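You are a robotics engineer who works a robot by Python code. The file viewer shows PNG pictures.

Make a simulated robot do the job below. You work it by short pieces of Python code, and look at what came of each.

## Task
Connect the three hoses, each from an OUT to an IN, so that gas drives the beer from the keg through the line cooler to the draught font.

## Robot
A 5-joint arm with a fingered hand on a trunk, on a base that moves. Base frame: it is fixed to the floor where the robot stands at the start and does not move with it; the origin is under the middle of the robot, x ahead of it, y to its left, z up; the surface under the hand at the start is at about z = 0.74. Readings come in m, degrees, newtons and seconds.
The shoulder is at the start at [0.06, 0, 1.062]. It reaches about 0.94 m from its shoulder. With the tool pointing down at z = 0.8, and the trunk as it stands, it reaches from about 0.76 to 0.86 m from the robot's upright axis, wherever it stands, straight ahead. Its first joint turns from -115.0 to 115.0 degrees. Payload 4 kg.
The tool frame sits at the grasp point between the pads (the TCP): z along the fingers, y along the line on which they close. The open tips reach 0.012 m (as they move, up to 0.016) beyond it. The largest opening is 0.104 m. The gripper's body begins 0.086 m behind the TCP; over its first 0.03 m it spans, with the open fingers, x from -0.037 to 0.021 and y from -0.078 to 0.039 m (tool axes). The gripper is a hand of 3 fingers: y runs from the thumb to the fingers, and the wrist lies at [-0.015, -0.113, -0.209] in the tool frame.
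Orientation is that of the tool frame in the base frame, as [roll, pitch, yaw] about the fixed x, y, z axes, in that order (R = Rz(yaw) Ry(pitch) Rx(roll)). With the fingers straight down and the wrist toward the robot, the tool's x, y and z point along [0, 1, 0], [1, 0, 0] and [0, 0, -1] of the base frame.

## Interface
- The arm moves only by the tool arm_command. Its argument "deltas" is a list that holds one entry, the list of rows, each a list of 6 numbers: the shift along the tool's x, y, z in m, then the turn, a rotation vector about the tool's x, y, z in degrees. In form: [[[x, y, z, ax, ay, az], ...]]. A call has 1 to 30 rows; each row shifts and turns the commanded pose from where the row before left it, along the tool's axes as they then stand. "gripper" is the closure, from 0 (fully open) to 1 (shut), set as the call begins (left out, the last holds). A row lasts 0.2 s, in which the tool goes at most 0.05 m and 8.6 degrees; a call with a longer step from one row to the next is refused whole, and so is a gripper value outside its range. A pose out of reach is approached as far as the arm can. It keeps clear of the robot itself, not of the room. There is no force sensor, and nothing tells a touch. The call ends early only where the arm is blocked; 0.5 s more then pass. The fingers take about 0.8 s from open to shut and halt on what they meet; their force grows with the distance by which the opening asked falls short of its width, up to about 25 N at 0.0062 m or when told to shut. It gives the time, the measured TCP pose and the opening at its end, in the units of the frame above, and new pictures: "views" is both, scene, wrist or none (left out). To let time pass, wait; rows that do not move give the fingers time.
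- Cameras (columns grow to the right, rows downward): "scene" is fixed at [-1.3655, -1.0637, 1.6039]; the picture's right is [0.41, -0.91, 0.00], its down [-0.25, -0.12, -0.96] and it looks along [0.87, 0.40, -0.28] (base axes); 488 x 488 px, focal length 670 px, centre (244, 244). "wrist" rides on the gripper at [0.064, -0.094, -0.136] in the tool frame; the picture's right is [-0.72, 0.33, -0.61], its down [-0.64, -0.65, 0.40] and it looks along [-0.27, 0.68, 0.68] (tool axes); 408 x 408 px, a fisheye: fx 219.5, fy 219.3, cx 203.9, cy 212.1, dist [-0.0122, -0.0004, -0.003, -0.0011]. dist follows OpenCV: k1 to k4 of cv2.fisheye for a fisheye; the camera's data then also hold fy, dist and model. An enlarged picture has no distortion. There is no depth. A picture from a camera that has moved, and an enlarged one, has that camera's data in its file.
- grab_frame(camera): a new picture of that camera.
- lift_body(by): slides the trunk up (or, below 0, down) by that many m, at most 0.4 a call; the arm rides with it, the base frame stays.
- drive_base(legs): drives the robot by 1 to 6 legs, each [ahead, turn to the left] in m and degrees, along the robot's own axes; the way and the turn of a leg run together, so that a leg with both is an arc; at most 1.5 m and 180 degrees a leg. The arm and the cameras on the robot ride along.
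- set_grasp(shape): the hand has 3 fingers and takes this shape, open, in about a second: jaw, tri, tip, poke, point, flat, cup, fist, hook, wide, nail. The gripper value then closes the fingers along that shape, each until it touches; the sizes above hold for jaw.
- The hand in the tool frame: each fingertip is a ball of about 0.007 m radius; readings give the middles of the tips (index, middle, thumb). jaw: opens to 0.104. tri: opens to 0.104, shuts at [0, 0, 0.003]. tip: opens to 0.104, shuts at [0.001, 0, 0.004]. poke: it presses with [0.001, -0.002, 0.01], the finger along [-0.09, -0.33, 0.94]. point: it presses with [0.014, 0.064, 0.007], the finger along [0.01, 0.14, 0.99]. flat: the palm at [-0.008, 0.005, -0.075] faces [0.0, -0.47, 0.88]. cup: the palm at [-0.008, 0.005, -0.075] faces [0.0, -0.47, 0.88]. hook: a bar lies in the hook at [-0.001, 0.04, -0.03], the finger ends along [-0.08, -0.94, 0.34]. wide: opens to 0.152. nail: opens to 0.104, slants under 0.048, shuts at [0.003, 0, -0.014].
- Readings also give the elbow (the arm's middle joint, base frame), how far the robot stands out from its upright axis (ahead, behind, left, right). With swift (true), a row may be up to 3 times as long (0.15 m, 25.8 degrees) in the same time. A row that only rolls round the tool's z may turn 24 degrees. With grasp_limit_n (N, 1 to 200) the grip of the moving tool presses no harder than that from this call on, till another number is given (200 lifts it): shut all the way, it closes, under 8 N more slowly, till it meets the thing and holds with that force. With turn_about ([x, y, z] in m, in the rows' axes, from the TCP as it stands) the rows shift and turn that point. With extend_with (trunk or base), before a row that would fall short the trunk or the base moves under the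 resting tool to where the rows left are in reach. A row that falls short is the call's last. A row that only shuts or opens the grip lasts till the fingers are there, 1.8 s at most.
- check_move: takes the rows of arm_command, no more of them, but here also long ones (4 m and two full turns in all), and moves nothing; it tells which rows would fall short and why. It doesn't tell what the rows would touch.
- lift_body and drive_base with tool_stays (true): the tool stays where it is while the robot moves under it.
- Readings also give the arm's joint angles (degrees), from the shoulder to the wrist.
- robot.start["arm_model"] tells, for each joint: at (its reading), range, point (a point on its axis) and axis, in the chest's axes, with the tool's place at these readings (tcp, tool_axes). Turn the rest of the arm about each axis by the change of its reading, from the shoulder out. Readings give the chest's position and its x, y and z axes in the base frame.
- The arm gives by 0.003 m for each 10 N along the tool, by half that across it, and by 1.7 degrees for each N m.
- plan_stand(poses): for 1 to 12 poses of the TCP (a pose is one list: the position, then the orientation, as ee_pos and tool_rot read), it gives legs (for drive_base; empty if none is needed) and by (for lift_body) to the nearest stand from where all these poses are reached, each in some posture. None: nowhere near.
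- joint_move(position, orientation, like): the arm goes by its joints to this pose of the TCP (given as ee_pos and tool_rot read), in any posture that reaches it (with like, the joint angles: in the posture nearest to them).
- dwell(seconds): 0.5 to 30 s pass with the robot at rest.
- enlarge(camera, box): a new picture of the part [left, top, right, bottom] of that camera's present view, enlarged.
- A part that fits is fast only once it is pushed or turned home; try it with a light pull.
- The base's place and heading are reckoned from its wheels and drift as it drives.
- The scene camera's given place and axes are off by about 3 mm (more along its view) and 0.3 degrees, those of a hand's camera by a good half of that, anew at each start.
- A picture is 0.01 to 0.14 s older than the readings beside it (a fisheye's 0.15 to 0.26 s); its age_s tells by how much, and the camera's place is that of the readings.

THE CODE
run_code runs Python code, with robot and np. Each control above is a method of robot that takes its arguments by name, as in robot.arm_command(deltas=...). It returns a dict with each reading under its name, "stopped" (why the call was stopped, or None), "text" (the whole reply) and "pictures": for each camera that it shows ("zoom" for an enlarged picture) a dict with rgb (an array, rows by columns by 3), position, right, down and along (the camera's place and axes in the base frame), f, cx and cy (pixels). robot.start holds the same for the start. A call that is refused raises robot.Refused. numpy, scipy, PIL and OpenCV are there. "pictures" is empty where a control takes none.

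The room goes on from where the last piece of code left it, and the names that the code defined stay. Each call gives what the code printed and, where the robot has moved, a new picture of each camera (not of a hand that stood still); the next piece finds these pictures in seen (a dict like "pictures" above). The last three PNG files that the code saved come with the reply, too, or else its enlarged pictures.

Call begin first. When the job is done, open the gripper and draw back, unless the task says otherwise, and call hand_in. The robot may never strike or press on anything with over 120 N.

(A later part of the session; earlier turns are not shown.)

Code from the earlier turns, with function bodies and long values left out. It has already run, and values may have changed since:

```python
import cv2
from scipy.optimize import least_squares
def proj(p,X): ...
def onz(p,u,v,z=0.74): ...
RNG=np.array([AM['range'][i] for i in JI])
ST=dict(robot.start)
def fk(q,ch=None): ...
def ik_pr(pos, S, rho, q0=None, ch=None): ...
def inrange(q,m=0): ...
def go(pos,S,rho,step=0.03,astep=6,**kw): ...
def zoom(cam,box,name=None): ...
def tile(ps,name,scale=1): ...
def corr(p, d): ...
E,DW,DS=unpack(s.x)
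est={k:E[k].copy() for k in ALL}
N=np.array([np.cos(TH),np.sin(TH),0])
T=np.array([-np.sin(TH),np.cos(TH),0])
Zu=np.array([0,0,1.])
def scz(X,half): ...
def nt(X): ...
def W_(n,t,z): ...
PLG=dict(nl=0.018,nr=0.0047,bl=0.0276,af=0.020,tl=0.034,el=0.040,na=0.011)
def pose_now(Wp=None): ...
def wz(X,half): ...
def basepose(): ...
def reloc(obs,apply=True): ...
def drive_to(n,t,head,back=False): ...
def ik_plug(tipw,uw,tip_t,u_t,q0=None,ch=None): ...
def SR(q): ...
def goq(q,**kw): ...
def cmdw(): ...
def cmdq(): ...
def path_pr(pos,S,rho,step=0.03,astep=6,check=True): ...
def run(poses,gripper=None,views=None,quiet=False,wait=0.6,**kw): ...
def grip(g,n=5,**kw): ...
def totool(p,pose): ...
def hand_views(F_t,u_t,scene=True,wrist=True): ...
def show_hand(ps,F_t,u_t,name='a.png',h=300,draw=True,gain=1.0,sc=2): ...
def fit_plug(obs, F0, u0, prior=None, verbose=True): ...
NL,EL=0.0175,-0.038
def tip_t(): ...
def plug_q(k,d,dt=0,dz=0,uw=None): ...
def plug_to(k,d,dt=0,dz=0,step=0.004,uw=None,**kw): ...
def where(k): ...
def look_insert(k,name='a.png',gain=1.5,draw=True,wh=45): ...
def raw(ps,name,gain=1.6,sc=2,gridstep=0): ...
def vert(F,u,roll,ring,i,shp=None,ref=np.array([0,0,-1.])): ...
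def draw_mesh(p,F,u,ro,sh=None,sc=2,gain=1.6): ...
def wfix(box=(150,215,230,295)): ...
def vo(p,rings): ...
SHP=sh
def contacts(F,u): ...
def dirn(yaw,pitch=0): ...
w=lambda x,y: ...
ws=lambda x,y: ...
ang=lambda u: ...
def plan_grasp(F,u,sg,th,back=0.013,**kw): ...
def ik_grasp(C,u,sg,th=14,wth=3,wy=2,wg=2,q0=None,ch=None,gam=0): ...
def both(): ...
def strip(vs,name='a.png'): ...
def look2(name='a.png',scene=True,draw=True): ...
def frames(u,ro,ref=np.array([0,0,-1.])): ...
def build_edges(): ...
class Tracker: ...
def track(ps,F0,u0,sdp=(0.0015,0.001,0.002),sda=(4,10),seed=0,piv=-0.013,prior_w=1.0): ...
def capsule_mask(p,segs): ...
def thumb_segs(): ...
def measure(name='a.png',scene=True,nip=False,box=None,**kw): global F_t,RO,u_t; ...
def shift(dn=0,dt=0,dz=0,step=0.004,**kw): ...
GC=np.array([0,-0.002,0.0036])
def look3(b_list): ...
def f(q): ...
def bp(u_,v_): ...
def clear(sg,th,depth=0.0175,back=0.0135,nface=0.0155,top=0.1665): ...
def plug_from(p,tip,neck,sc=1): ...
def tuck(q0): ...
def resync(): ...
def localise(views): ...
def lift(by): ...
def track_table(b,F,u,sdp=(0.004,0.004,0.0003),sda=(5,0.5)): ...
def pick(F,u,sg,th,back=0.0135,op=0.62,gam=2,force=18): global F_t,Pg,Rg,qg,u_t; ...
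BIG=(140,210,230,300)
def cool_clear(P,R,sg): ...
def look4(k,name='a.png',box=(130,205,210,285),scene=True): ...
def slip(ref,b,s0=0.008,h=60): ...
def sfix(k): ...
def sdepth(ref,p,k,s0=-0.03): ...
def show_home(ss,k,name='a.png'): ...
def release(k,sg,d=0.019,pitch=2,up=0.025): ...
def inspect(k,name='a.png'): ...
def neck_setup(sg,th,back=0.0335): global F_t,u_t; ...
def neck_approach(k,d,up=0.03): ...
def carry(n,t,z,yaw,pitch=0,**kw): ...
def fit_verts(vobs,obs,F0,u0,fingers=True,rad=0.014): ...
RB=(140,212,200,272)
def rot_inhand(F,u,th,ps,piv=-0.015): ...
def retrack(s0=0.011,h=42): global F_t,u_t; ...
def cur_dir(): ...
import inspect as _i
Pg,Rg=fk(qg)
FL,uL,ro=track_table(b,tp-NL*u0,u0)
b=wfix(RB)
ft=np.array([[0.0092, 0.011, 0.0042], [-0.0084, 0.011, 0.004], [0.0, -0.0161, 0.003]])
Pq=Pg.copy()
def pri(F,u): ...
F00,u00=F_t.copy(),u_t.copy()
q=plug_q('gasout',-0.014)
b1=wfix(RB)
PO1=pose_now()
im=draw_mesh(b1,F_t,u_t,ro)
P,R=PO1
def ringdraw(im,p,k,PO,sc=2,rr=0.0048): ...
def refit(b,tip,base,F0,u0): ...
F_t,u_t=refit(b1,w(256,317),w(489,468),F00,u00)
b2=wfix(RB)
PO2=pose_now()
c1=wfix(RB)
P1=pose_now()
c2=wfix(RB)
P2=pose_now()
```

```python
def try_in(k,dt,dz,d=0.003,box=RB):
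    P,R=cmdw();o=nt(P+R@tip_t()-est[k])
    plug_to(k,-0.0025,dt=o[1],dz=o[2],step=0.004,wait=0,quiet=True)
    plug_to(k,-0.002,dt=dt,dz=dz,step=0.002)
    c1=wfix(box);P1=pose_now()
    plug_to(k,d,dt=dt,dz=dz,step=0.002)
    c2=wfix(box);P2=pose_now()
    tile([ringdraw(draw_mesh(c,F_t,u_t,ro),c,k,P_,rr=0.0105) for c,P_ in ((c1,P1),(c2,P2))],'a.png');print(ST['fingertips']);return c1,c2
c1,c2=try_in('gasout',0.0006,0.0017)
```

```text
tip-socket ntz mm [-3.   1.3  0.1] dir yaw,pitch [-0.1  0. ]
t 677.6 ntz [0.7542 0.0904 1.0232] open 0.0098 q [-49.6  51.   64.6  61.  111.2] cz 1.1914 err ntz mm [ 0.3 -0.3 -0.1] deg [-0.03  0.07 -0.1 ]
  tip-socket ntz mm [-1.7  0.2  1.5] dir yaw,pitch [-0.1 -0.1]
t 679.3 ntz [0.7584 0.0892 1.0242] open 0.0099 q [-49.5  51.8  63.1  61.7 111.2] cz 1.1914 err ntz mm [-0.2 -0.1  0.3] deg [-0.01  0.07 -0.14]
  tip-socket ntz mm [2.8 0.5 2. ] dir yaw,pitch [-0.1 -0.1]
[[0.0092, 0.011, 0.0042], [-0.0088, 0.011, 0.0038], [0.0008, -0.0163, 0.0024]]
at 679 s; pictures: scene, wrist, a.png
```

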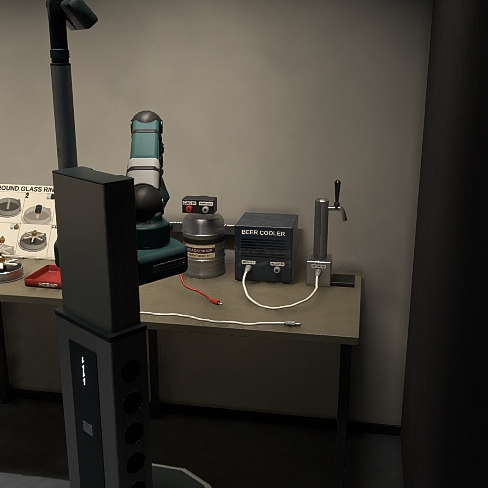

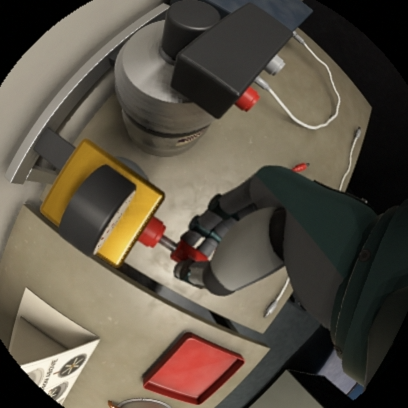

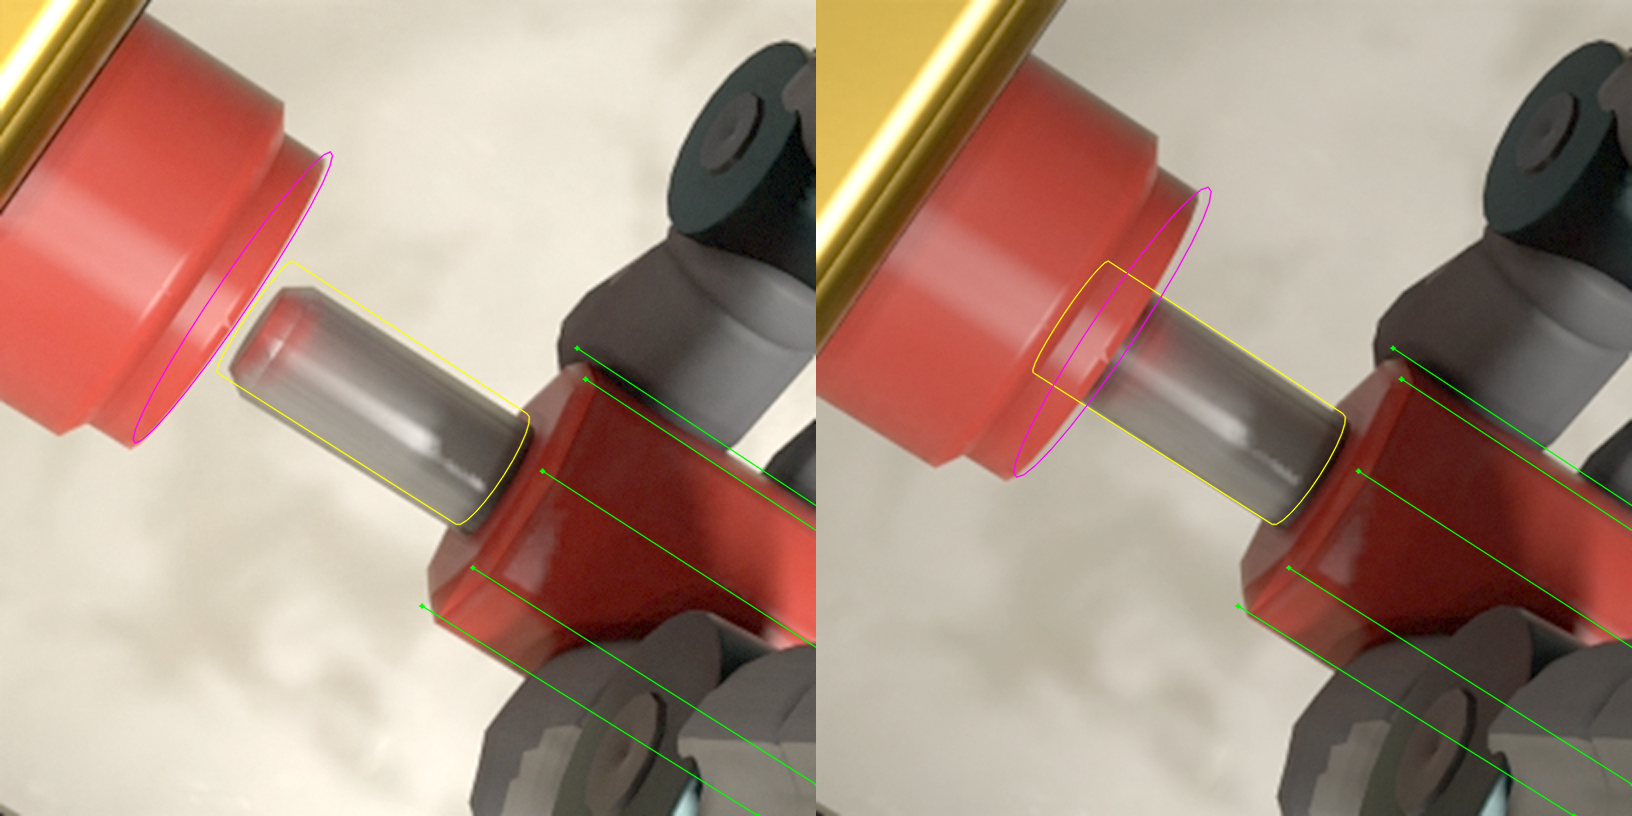

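```python
k='gasout'
plug_to(k,0.008,dt=0.0007,dz=0.002,step=0.002)
c1=wfix(RB);P1=pose_now()
plug_to(k,0.0135,dt=0.0007,dz=0.002,step=0.002)
c2=wfix(RB);P2=pose_now()
tile([ringdraw(draw_mesh(c,F_t,u_t,ro),c,k,P_,rr=0.0105) for c,P_ in ((c1,P1),(c2,P2))],'a.png');print(ST['fingertips'])
```

```text
t 680.8 ntz [0.7625 0.0903 1.0237] open 0.0099 q [-49.5  53.   60.9  62.9 111.2] cz 1.1914 err ntz mm [-1.2  0.7  0.1] deg [ 0.02  0.15 -0.18]
  tip-socket ntz mm [6.8 1.2 2. ] dir yaw,pitch [-0.2 -0.2]
t 682.3 ntz [0.7686 0.0907 1.0223] open 0.0098 q [-49.3  54.1  58.8  63.9 111. ] cz 1.1911 err ntz mm [-0.1 -0.2 -0.4] deg [-0.03  0.18 -0.15]
  tip-socket ntz mm [13.4  0.4  1.5] dir yaw,pitch [-0.2 -0.2]
[[0.0092, 0.011, 0.0042], [-0.0088, 0.011, 0.0038], [0.0008, -0.0163, 0.0024]]
at 682 s; pictures: scene, wrist, a.png
```

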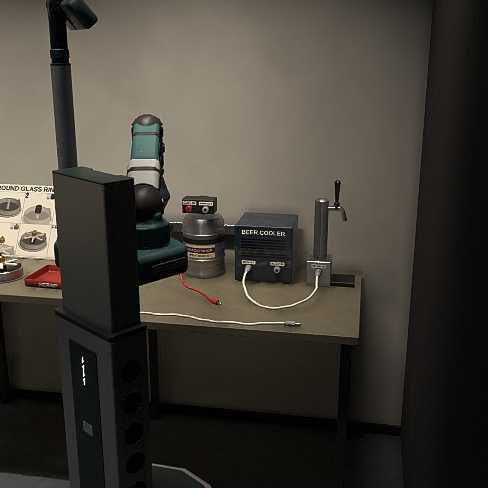

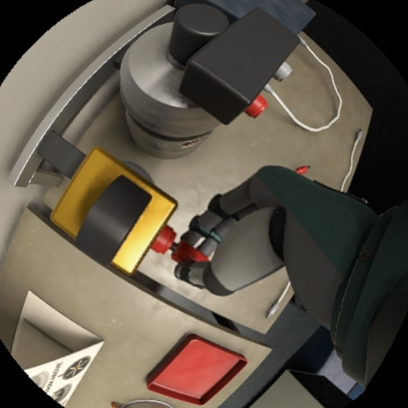

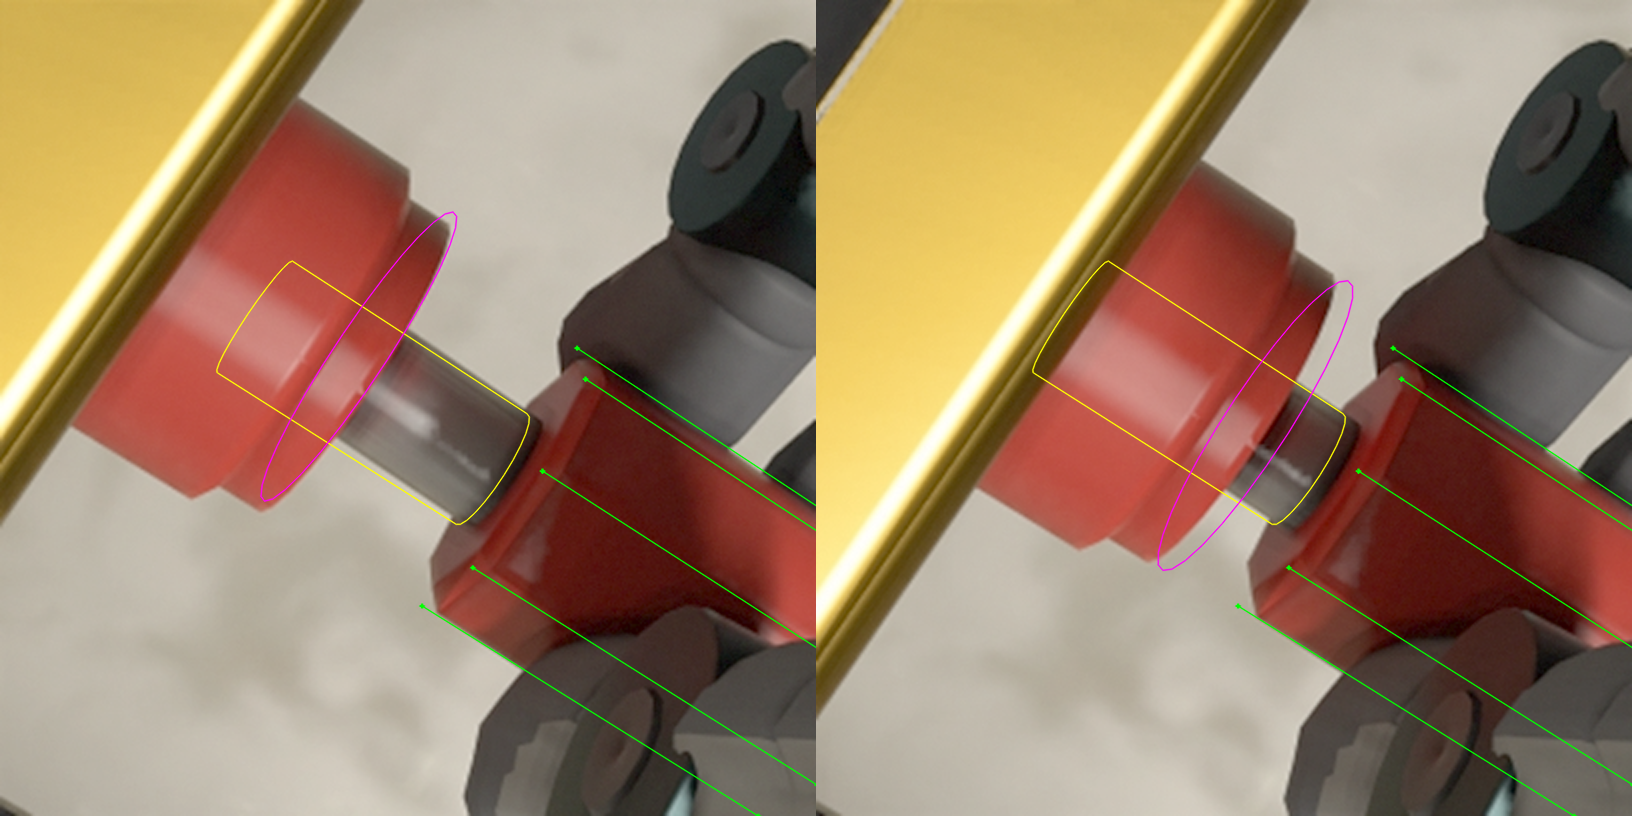

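```python
plug_to(k,0.018,dt=0.0007,dz=0.002,step=0.002)
c1=wfix(RB);P1=pose_now()
plug_to(k,0.0225,dt=0.0007,dz=0.002,step=0.002)
c2=wfix(RB);P2=pose_now()
tile([ringdraw(draw_mesh(c,F_t,u_t,ro),c,k,P_,rr=0.0105) for c,P_ in ((c1,P1),(c2,P2))],'a.png');print(ST['fingertips'])
```

```text
t 683.9 ntz [0.7711 0.0903 1.0225] open 0.0098 q [-49.3  54.9  57.4  64.5 110.9] cz 1.1909 err ntz mm [-2.5  0.4 -0.6] deg [-0.04  0.22 -0.07]
  tip-socket ntz mm [15.5  1.1  1.3] dir yaw,pitch [-0.1 -0.2]
t 685.4 ntz [0.7739 0.0891 1.0228] open 0.0098 q [-49.2  55.8  55.6  65.5 110.8] cz 1.1909 err ntz mm [-3.1 -0.2 -0.3] deg [-0.04  0.36 -0.1 ]
  tip-socket ntz mm [19.4  0.4  1.4] dir yaw,pitch [-0.1 -0.4]
[[0.0092, 0.011, 0.0042], [-0.0082, 0.012, 0.004], [0.0013, -0.016, 0.0033]]
at 685 s; pictures: scene, wrist, a.png
```

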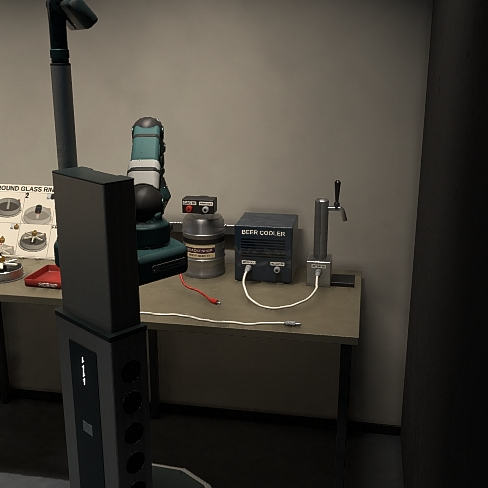

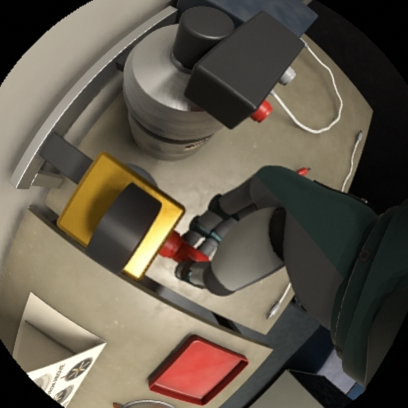

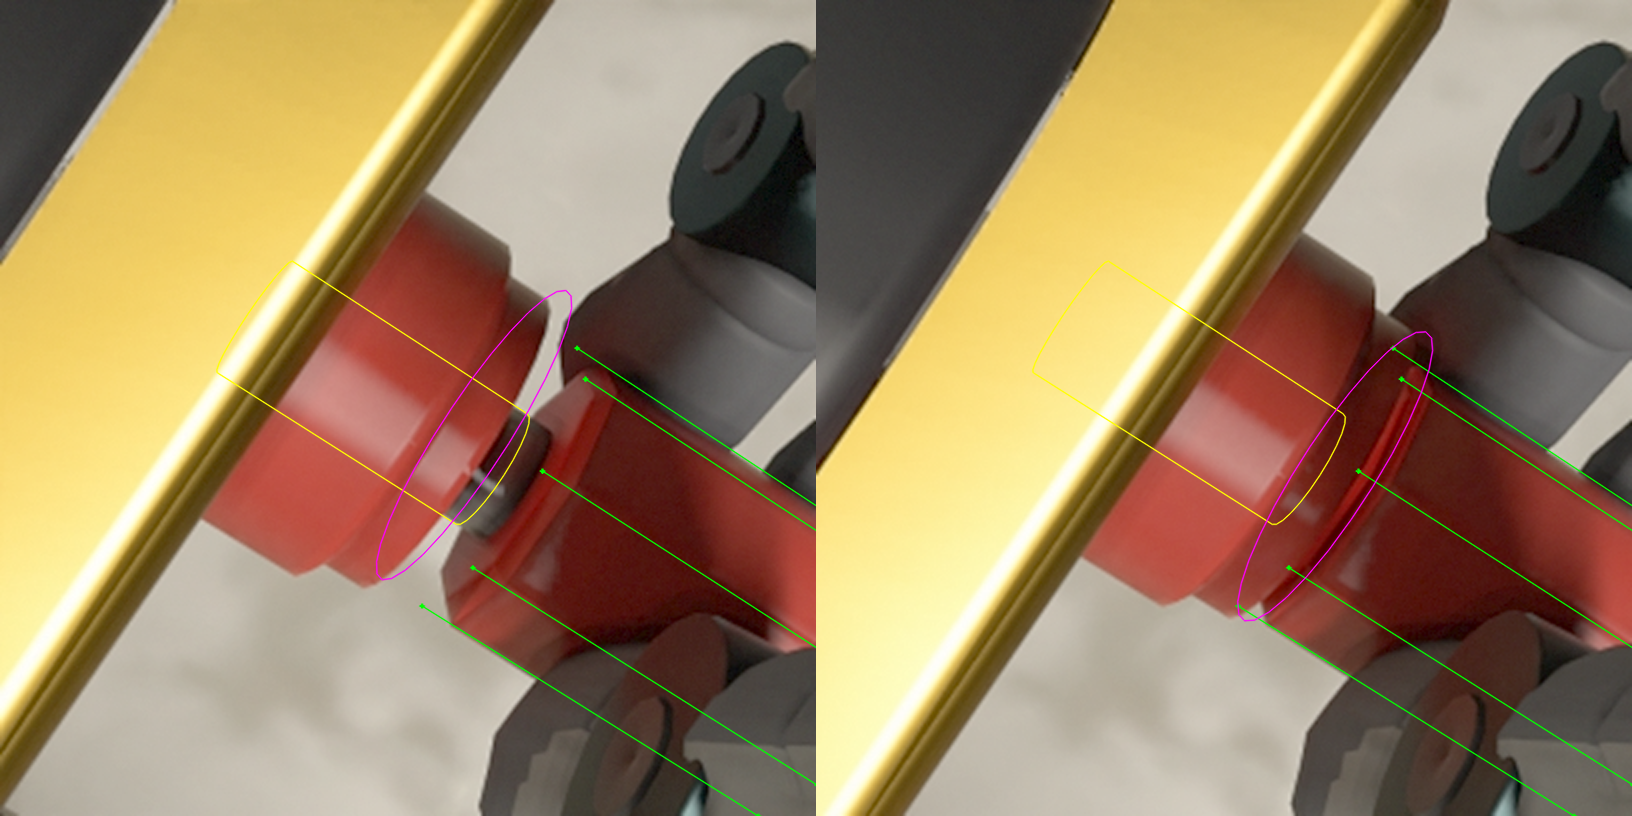

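```python
plug_to(k,0.0255,dt=0.0007,dz=0.002,step=0.0015)
c1=wfix(RB);P1=pose_now()
plug_to(k,0.020,dt=0.0007,dz=0.002,step=0.002)
c2=wfix(RB)
plug_to(k,0.016,dt=0.0007,dz=0.002,step=0.002)
c3=wfix(RB)
raw([c1,c2,c3],'a.png',sc=1.5);print(ST['fingertips'])
```

```text
t 686.6 ntz [0.7749 0.0895 1.0221] open 0.0098 q [-49.1  56.5  54.4  66.2 110.7] cz 1.1909 err ntz mm [-4.6 -0.1 -0.2] deg [-0.07  0.49 -0.03]
  tip-socket ntz mm [20.9  0.6  1.5] dir yaw,pitch [-0.  -0.5]
t 688.1 ntz [0.7746 0.0903 1.0226] open 0.0097 q [-49.1  55.3  56.5  64.8 110.7] cz 1.1923 err ntz mm [-1.  -0.1  0.1] deg [ 0.05  0.08 -0.08]
  tip-socket ntz mm [19.   0.5  2.1] dir yaw,pitch [-0.1 -0.1]
t 689.6 ntz [0.7737 0.0899 1.0237] open 0.0102 q [-49.2  54.6  57.9  63.9 110.8] cz 1.1921 err ntz mm [ 2.1  0.1 -0.3] deg [ 0.08 -0.1  -0.01]
  tip-socket ntz mm [18.1  0.8  1.8] dir yaw,pitch [-0.   0.1]
[[0.0096, 0.0106, 0.004], [-0.0077, 0.0115, 0.0044], [0.0025, -0.0156, 0.0028]]
at 690 s; pictures: scene, wrist, a.png
```

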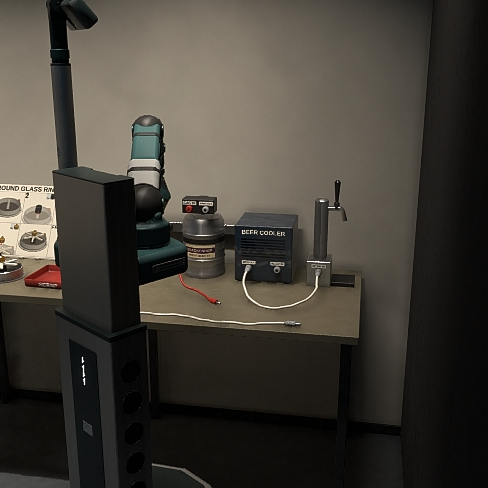

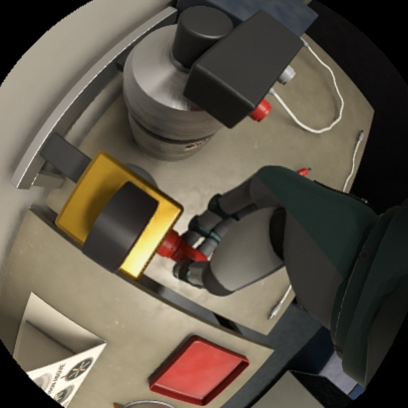

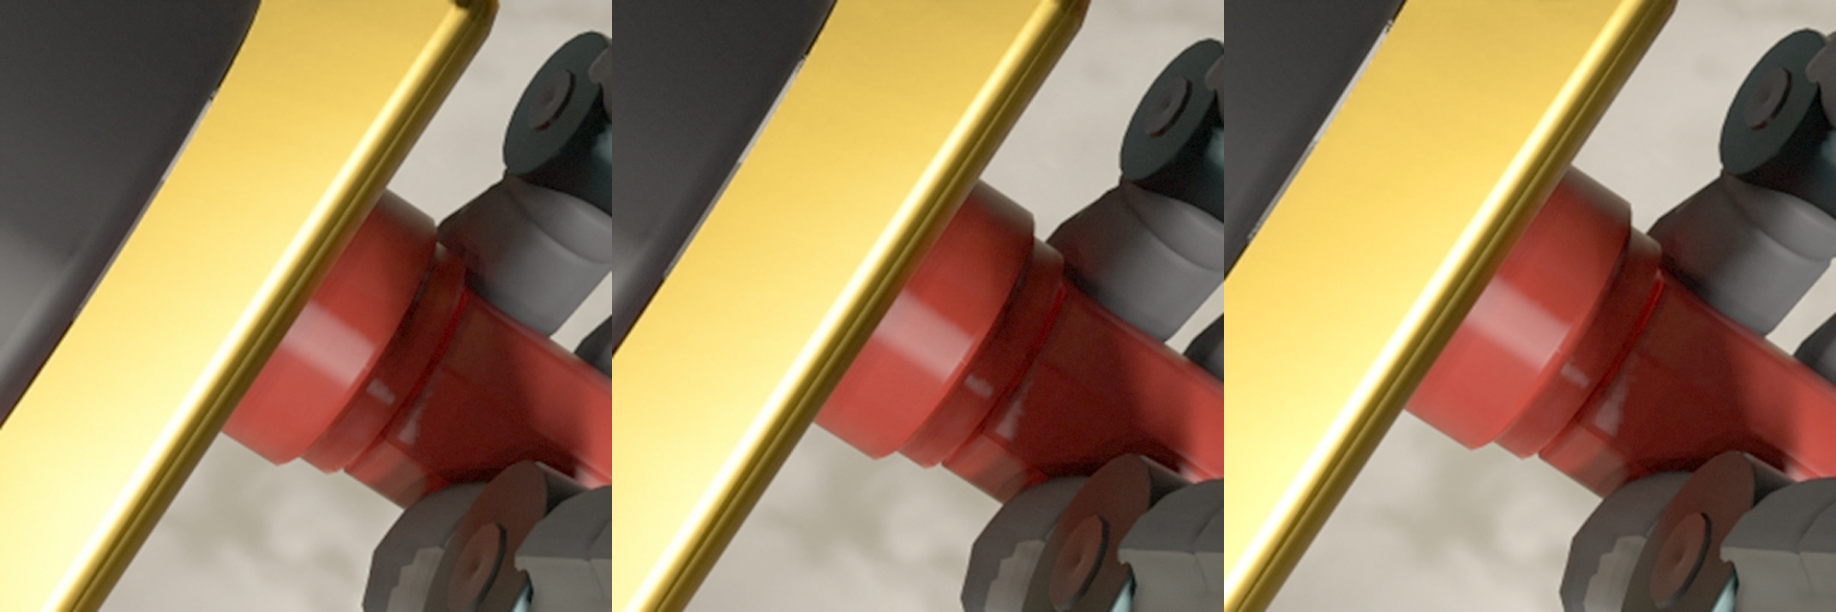

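```python
def letgo(k,d,dt,dz,up=0.028,op=0.68):
    plug_to(k,d,dt=dt,dz=dz,step=0.003,wait=0,quiet=True)
    grip(op,n=4)
    P,R=cmdw();q=cmdq()
    go(P-R[:,2]*up-N*0.008,*SR(q),step=0.006,wait=0,quiet=True)
    P,R=cmdw();go(P-N*0.04+Zu*0.01,*SR(q),step=0.012)
letgo('gasout',0.0195,0.0007,0.002)
g1=wz(est['gasout']-N*0.01,28)
s=corr(zoom('scene',(160,255,250,325)),DS)
raw([g1,s],'a.png',sc=2)
```

```text
tip-socket ntz mm [18.1  0.3  0.7] dir yaw,pitch [-0.  -0.2]
open 0.0338 [[0.0089, 0.0234, 0.0037], [-0.0092, 0.0238, 0.0039], [-0.0005, -0.0252, 0.0038]] 
t 695.9 ntz [0.7256 0.0728 1.0557] open 0.0338 q [-48.8  42.5  74.5  59.4 110.6] cz 1.1911 err ntz mm [ 0.9 -0.2  0.4] deg [ 0.09 -0.18  0.02]
at 696 s; pictures: scene, wrist, a.png
```

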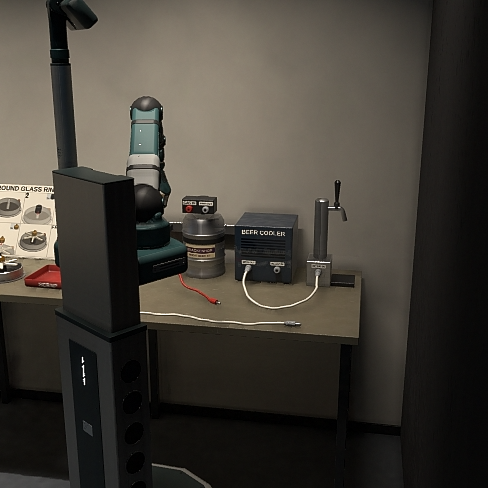

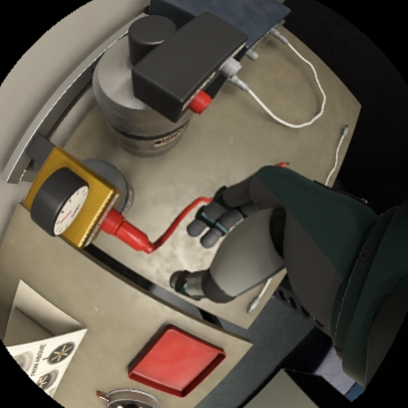

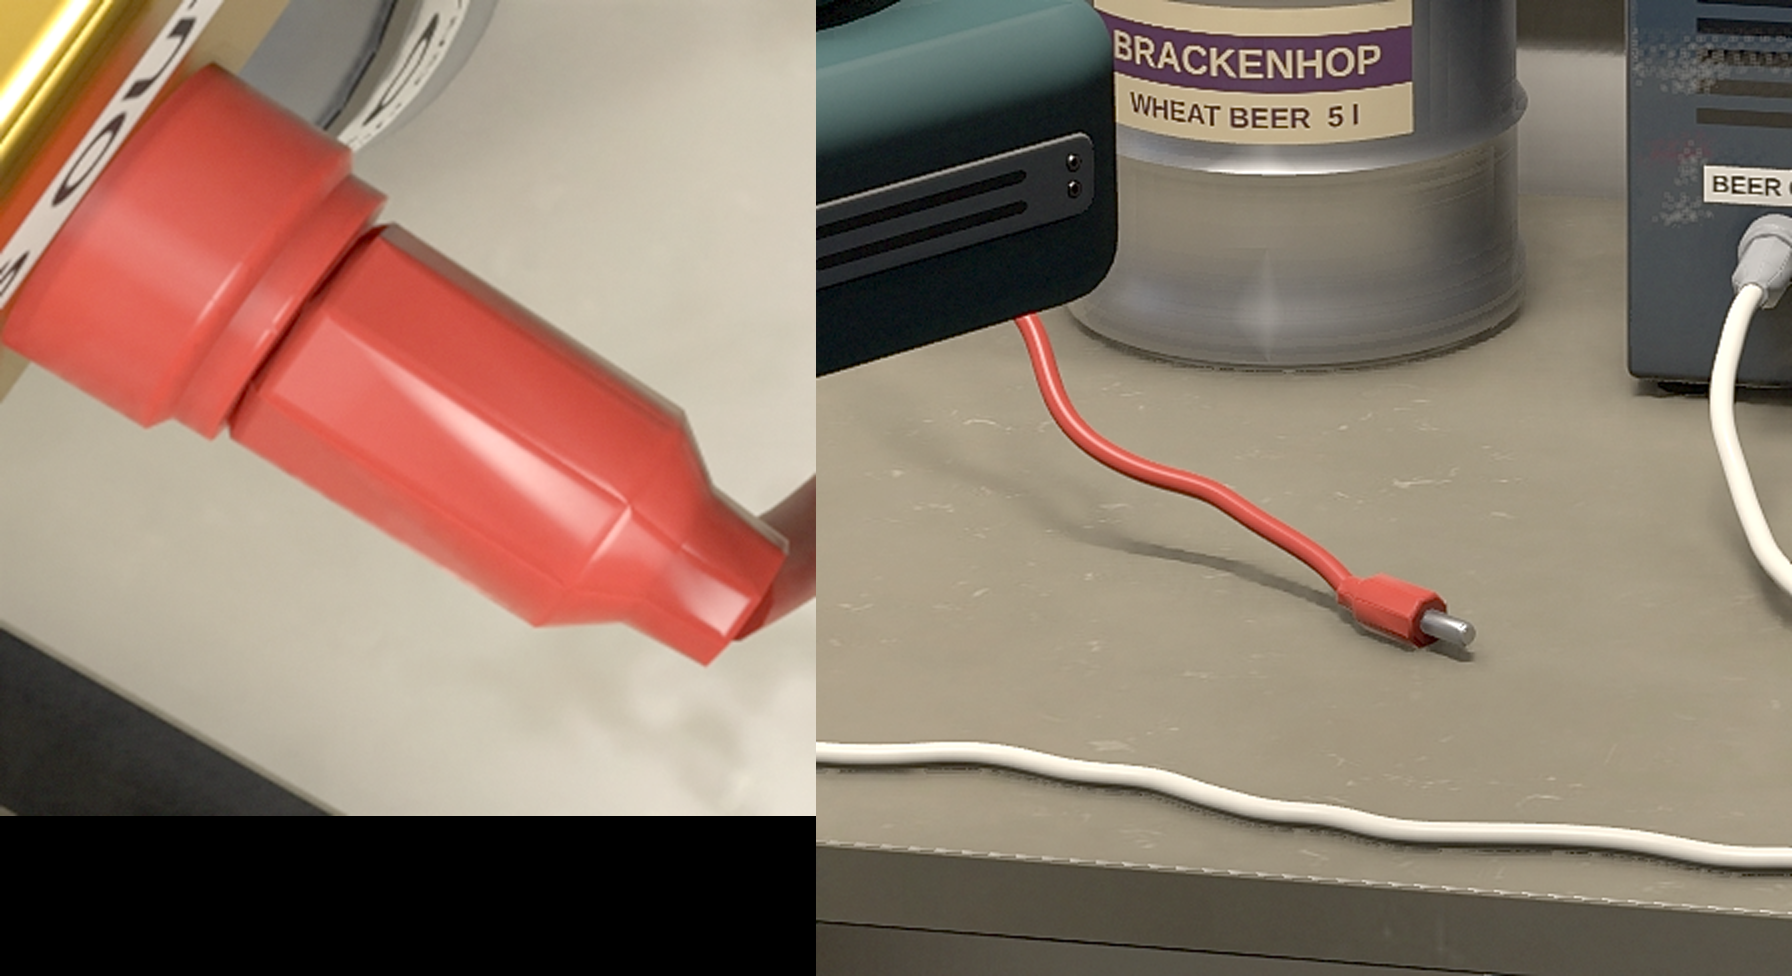

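```python
F,u=plug_from(s,(654,634),(526,589),2)
for th in (10,5,0):
    qg=plan_grasp(F,u,-1,th,back=0.0145,wth=0.5,wy=4,wg=0.5,gam=2)
for sg in (-1,1):
  for th in (15,10,5,0,-5,-10):
    t_=np.radians(th);ut=np.array([sg*np.cos(t_),0,np.sin(t_)]);Ft=GC+ut*0.015
    for d in (0.018,):
        q,e=ik_plug(est['gasin']+N*d,N,Ft+NL*ut,ut);P,R=fk(q)
        print(sg,th,d,np.round(q,1),round(e,3),inrange(q,1),'S',np.round(SR(q),1),'y',np.round(nt(R[:,1]),2),'z',np.round(nt(R[:,2]),2),'cam',nt(P+R@[0.064,-0.094,-0.136]))
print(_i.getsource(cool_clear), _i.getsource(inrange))
```

```text
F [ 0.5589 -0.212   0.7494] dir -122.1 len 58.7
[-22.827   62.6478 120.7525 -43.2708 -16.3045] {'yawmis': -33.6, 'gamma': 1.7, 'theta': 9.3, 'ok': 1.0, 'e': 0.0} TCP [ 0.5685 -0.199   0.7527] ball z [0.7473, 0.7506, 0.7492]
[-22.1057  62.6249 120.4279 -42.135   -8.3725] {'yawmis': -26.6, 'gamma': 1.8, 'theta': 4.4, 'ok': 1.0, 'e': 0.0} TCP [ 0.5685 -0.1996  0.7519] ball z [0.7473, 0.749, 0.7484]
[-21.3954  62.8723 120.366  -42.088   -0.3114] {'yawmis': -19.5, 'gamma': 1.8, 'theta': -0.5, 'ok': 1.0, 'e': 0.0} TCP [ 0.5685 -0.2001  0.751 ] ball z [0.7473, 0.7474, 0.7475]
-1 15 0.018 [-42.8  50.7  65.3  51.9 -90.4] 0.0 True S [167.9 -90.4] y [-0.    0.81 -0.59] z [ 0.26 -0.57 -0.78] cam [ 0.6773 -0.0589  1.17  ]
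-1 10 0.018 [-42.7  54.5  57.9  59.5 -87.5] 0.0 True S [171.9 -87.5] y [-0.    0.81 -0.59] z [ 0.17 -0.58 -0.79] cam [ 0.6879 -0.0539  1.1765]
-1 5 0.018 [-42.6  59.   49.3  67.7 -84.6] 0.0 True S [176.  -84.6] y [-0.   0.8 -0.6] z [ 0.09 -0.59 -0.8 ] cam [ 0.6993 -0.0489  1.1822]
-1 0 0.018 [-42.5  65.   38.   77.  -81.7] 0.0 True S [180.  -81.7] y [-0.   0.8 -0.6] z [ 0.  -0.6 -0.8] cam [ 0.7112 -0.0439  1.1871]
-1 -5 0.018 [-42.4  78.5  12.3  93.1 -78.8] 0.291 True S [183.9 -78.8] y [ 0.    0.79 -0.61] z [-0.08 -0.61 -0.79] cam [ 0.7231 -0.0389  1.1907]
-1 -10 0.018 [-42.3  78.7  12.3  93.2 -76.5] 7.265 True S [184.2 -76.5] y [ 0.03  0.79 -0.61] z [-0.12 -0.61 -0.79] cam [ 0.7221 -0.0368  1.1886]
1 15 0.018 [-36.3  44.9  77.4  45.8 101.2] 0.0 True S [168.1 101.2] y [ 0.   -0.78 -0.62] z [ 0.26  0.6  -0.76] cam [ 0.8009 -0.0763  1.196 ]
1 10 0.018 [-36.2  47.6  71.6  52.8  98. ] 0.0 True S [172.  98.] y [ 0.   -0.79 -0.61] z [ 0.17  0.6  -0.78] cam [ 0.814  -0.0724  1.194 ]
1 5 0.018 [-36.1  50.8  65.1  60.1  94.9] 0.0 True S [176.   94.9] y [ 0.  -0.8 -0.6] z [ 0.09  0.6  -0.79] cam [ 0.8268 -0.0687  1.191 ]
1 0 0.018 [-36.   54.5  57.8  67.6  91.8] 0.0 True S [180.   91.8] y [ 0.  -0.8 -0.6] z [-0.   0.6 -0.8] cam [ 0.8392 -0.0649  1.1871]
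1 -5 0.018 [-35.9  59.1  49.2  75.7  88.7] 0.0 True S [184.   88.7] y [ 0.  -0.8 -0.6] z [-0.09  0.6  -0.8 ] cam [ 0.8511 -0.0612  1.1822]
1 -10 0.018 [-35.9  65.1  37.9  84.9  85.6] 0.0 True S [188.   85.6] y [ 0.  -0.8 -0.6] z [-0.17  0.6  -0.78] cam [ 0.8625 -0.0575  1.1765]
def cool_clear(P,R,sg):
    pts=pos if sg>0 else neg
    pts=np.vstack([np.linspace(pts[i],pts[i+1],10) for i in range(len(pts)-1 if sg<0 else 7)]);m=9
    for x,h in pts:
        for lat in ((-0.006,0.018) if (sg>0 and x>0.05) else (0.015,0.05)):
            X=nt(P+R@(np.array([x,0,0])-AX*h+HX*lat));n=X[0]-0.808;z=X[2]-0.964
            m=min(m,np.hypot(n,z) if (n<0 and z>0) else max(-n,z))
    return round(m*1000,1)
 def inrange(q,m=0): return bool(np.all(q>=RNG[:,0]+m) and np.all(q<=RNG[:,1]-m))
at 696 s; pictures: none, as the robot has not moved
```

```python
print(ST['stands out'],ST['trunk travel left (down, up)'],basepose(),RNG,SHP,PLG)
```

```text
[0.525, 0.286, 0.53, 0.326] [-0.705, 0.285] (np.float64(0.07065436937919672), np.float64(-0.07932117972011526), np.float64(-34.24367747525133)) [[-112.  112.]
 [ -18.  155.]
 [   2.  147.]
 [-115.  115.]
 [-172.  172.]] {'s': array([-0.038 , -0.0313, -0.0263, -0.0007]), 'r': array([0.0052, 0.0058, 0.0093, 0.0093])} {'nl': 0.0175, 'nr': 0.004, 'bl': 0.026, 'af': 0.0175, 'tl': 0.033, 'el': 0.038, 'na': 0.0095}
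at 696 s; pictures: none, as the robot has not moved
```

```python
go(W_(0.58,0.04,1.1),160,60,step=0.03,wait=0,quiet=True)
tuck(-62)
drive_to(0.112,-0.06,-34)
resync()
obs=localise([((0.62,-0.02,1.02),125,40,['gasin','kegout']),((0.66,-0.16,1.03),135,0,['gasin','kegout']),((0.60,-0.36,0.90),135,20,['coolin','kegout'])])
reloc(obs)
```

```text
t 703.1 ntz [0.5076 0.108  1.2152] open 0.0338 q [-62.   -8.2 122.2  27.9   0.3] cz 1.1911 err ntz mm [-0.2  0.1  0.3] deg [ 0.16  0.02 -0.3 ]
[[0, 59.31438714049136], [0.04577752745643765, 0], [0, -59.07070987630432]]
t 709.4 pos [0.5057, 0.2416, 1.2162] rot [179.0, 0.0, 130.1] open 0.0338 q [-62.   -8.2 122.2  28.    0.2] chest [0.1209, -0.0333, 1.1919] base [0.1198, -0.0313, -22.0] 
base [  0.111  -0.058 -34.146]
t 709.7 pos [0.5056, 0.2418, 1.2162] rot [179.0, -0.1, 130.1] open 0.0338 q [-62.   -8.2 122.2  28.    0.2] chest [0.1209, -0.0333, 1.1919] base [0.1198, -0.0313, -21.9] 
  err [-0.5767  0.1564  0.5094] [-0.0435  0.0215  0.0586]
reloc dx,dy mm [ 1.689  -5.4309] deg 0.6398410827967776 res [('gasin', 0.2), ('kegout', 0.4), ('gasin', 0.3), ('kegout', 0.1), ('coolin', 0.2)]
base [  0.111  -0.064 -33.45 ]
at 721 s; pictures: scene, wrist, a.png
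```

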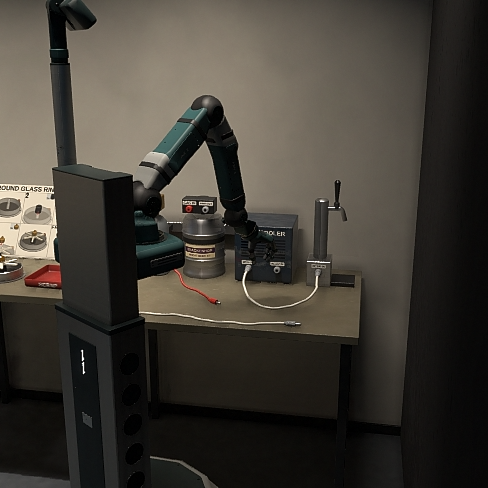

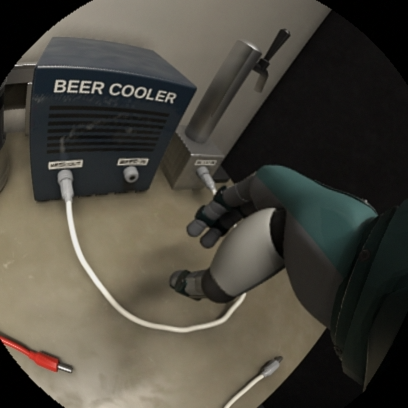

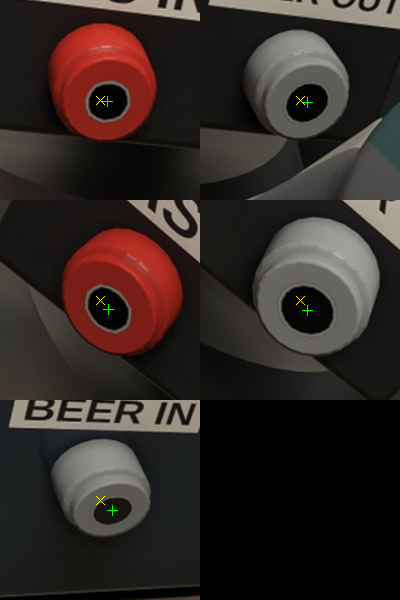

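```python
qg=plan_grasp(F,u,-1,3,back=0.0135,wth=0.5,wy=4,wg=0.5,gam=2);Pg,Rg=fk(qg)
qh,_=ik_pr(Pg+[0,0,0.06],*SR(qg))
goq(qh,gripper=0.45)
b=wz(F-u*0.01,40)
tile([draw_mesh(b,F,u,0.39)],'a.png')
for th in (10,5,0,-5,-10):
    t_=np.radians(th);ut=np.array([-np.cos(t_),0,np.sin(t_)]);Ft=GC+ut*0.015
    q,e=ik_plug(est['gasin']+N*0.02,N,Ft+NL*ut,ut);print(th,np.round(q,1),round(e,3))
```

```text
[-17.485   62.8645 126.1718 -48.0201  -5.1169] {'yawmis': -20.2, 'gamma': 1.9, 'theta': 2.5, 'ok': 1.0, 'e': 0.0} TCP [ 0.568  -0.2008  0.7515] ball z [0.7473, 0.7483, 0.748]
t 724.0 ntz [ 0.5676 -0.1998  0.8134] open 0.0566 q [-17.6  51.4 132.7 -43.   -5.2] cz 1.1919 err ntz mm [-0.3  1.   1.2] deg [-0.06  0.11  0.14]
10 [-41.   46.5  72.8  52.6 -88.5] 0.0
5 [-40.9  49.9  66.5  59.6 -85.6] 0.0
0 [-40.8  53.8  59.4  66.8 -82.7] 0.0
-5 [-40.7  58.3  51.2  74.5 -79.7] 0.0
-10 [-40.6  63.9  41.2  83.  -76.8] 0.0
at 724 s; pictures: scene, wrist, a.png
```

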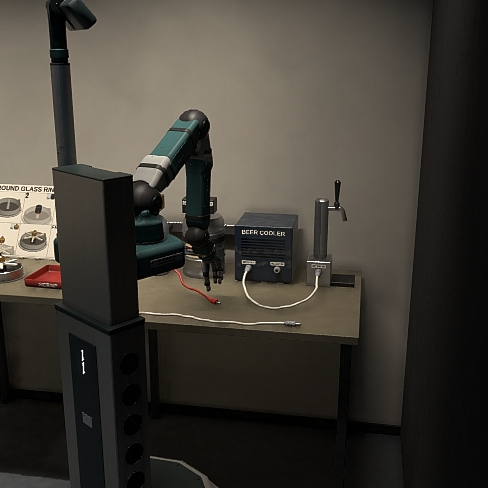

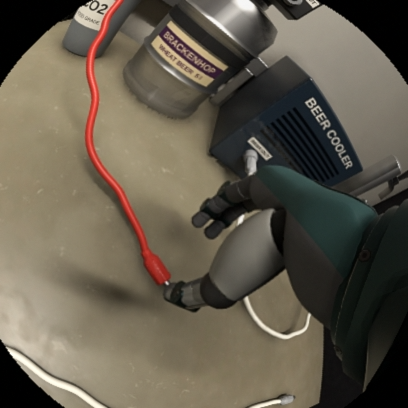

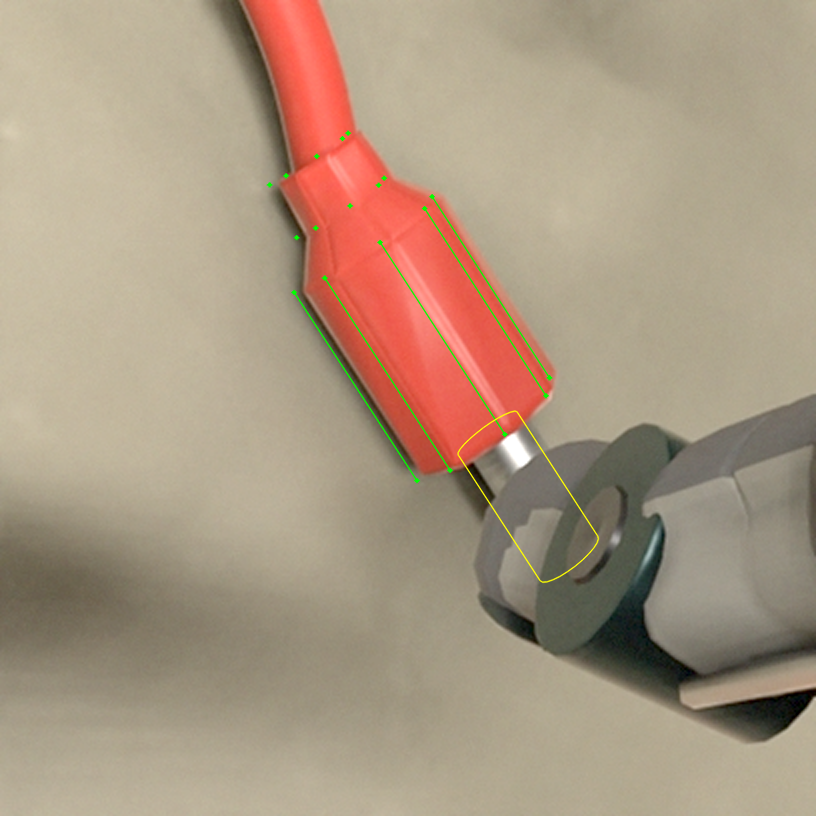

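```python
F,u,ro=track_table(b,F,u)
qg=plan_grasp(F,u,-1,3,back=0.0135,wth=0.5,wy=4,wg=0.5,gam=2);Pg,Rg=fk(qg)
goq(ik_pr(Pg+[0,0,0.02],*SR(qg))[0],gripper=0.58,step=0.01,quiet=True,wait=0)
go(Pg,*SR(qg),step=0.005)
grip(1.0,n=6,grasp_limit_n=8)
v0=wfix(BIG)
S_,r_=SR(qg)
go(Pg+N*0.02+T*0.005+Zu*0.0015,S_,r_-11,step=0.004,astep=3)
v1=wfix(BIG)
grip(0.68,n=4)
v2=wfix(BIG)
go(Pg+N*0.02+T*0.005+Zu*0.06,S_,r_-9,step=0.012,gripper=0.45)
raw([v0,v1,v2],'b.png',sc=1)
b=wz(Pg+N*0.02+T*0.0,40)
raw([b],'a.png')
```

```text
track score 82.9 F [ 0.5941 -0.0751  0.749 ] u [-0.2831 -0.9591 -0.0097] roll 11.0 tip [ 0.5891 -0.0919  0.7489]
[ 0.5597 -0.2127  0.749 ] -120.0
[-17.4327  62.8781 126.105  -47.9947  -5.0763] {'yawmis': -18.1, 'gamma': 1.9, 'theta': 2.6, 'ok': 1.0, 'e': 0.0} TCP [ 0.5684 -0.2012  0.7515] ball z [0.7473, 0.7483, 0.748]
t 727.1 ntz [ 0.5683 -0.2016  0.7533] open 0.0427 q [-17.5  62.4 126.1 -47.3  -5.2] cz 1.1919 err ntz mm [ 0.4 -0.3  1.7] deg [-0.06  0.24  0.15]
open 0.0134 [[0.0091, 0.0127, 0.0042], [-0.009, 0.0109, 0.0021], [0.0, -0.0166, 0.0029]] 
t 732.4 ntz [ 0.5878 -0.1969  0.7542] open 0.0115 q [-19.7  62.2 123.4 -44.6 -15.9] cz 1.1919 err ntz mm [-0.6 -0.5  0. ] deg [ 0.1   0.04 -0.16]
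open 0.0354 [[0.0091, 0.0225, 0.0031], [-0.0073, 0.0237, 0.004], [-0.0006, -0.0254, 0.0026]] 
t 737.2 ntz [ 0.5889 -0.1961  0.8111] open 0.0566 q [-19.6  51.7 129.4 -40.  -14.3] cz 1.1919 err ntz mm [-0.   0.2 -0.9] deg [-0.17  0.16  0.26]
at 737 s; pictures: scene, wrist, b.png, a.png
```

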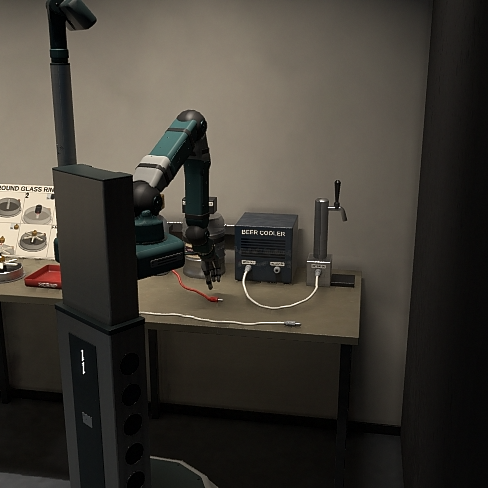

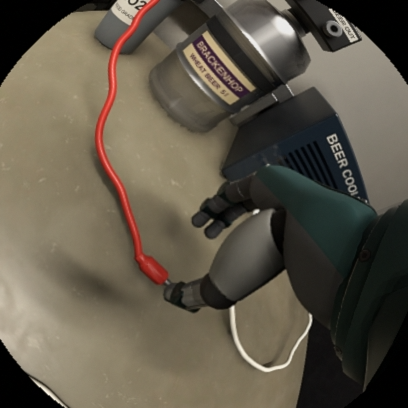

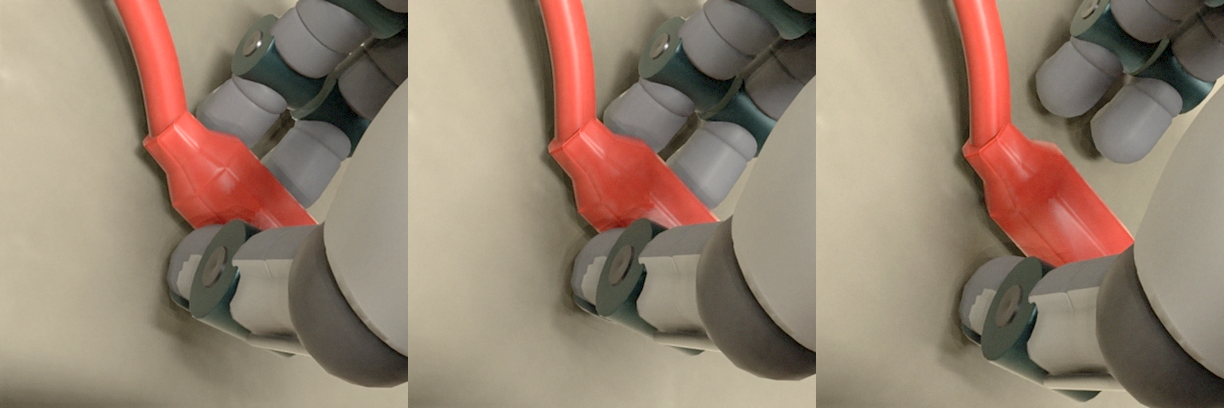

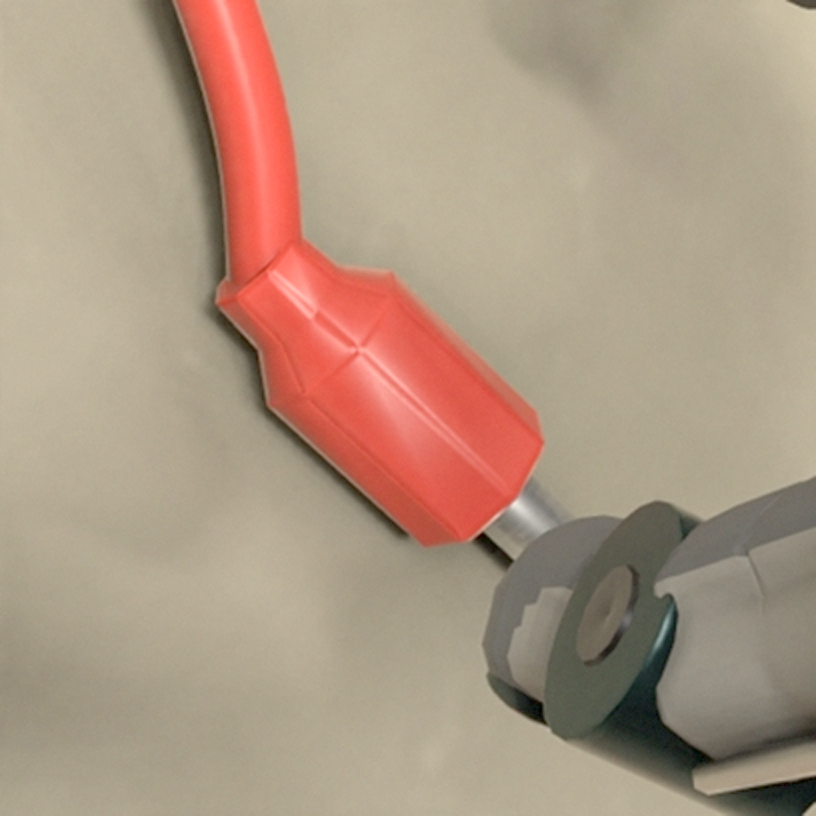

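```python
F0_=onz(b,500/2,500/2,0.7494);n0_=onz(b,258/2,272/2,0.7494);u0=(F0_-n0_)/np.linalg.norm(F0_-n0_)
FR,uR,ro=track_table(b,n0_-EL*u0,u0)
tile([draw_mesh(b,FR,uR,ro)],'b.png')
t_=np.radians(6);u_t=np.array([-np.cos(t_),0,np.sin(t_)]);F_t=GC+u_t*0.0145
go(W_(0.62,-0.15,0.95),155,-30,step=0.03,wait=0,quiet=True)
goq(plug_q('gasin',-0.04),step=0.03,astep=8,gripper=0.76,wait=0,quiet=True)
plug_to('gasin',-0.005,step=0.008)
PO=pose_now();P,R=PO
a=scz(P,10);im=draw_mesh(totool(a,PO),F_t,u_t,0.39)
for f in ST['fingertips']:
    X=P+R@np.array(f);c=proj(a,X)*2;r=0.007*a['f']/((X-a['position'])@a['along'])*2
    cv2.circle(im,(int(c[0]),int(c[1])),int(r),(0,255,255),1)
im=ringdraw(im,totool(a,PO),'gasin',PO);im=ringdraw(im,totool(a,PO),'kegout',PO)
tile([im],'a.png')
```

```text
track score 88.7 F [ 0.6149 -0.071   0.7494] u [ 0.125  -0.9922 -0.0024] roll 13.3 tip [ 0.6171 -0.0884  0.7493]
[ 0.581  -0.2136  0.7494] -96.4
t 743.9 ntz [ 0.7507 -0.0513  1.021 ] open 0.0255 q [-41.2  44.7  76.3  54.2 -85.9] cz 1.1919 err ntz mm [-2.1 -0.3 -1.7] deg [-0.03  0.08  0.1 ]
  tip-socket ntz mm [-7.1 -0.2 -1.7] dir yaw,pitch [ 0.1 -0.1]
at 744 s; pictures: scene, wrist, b.png, a.png
```

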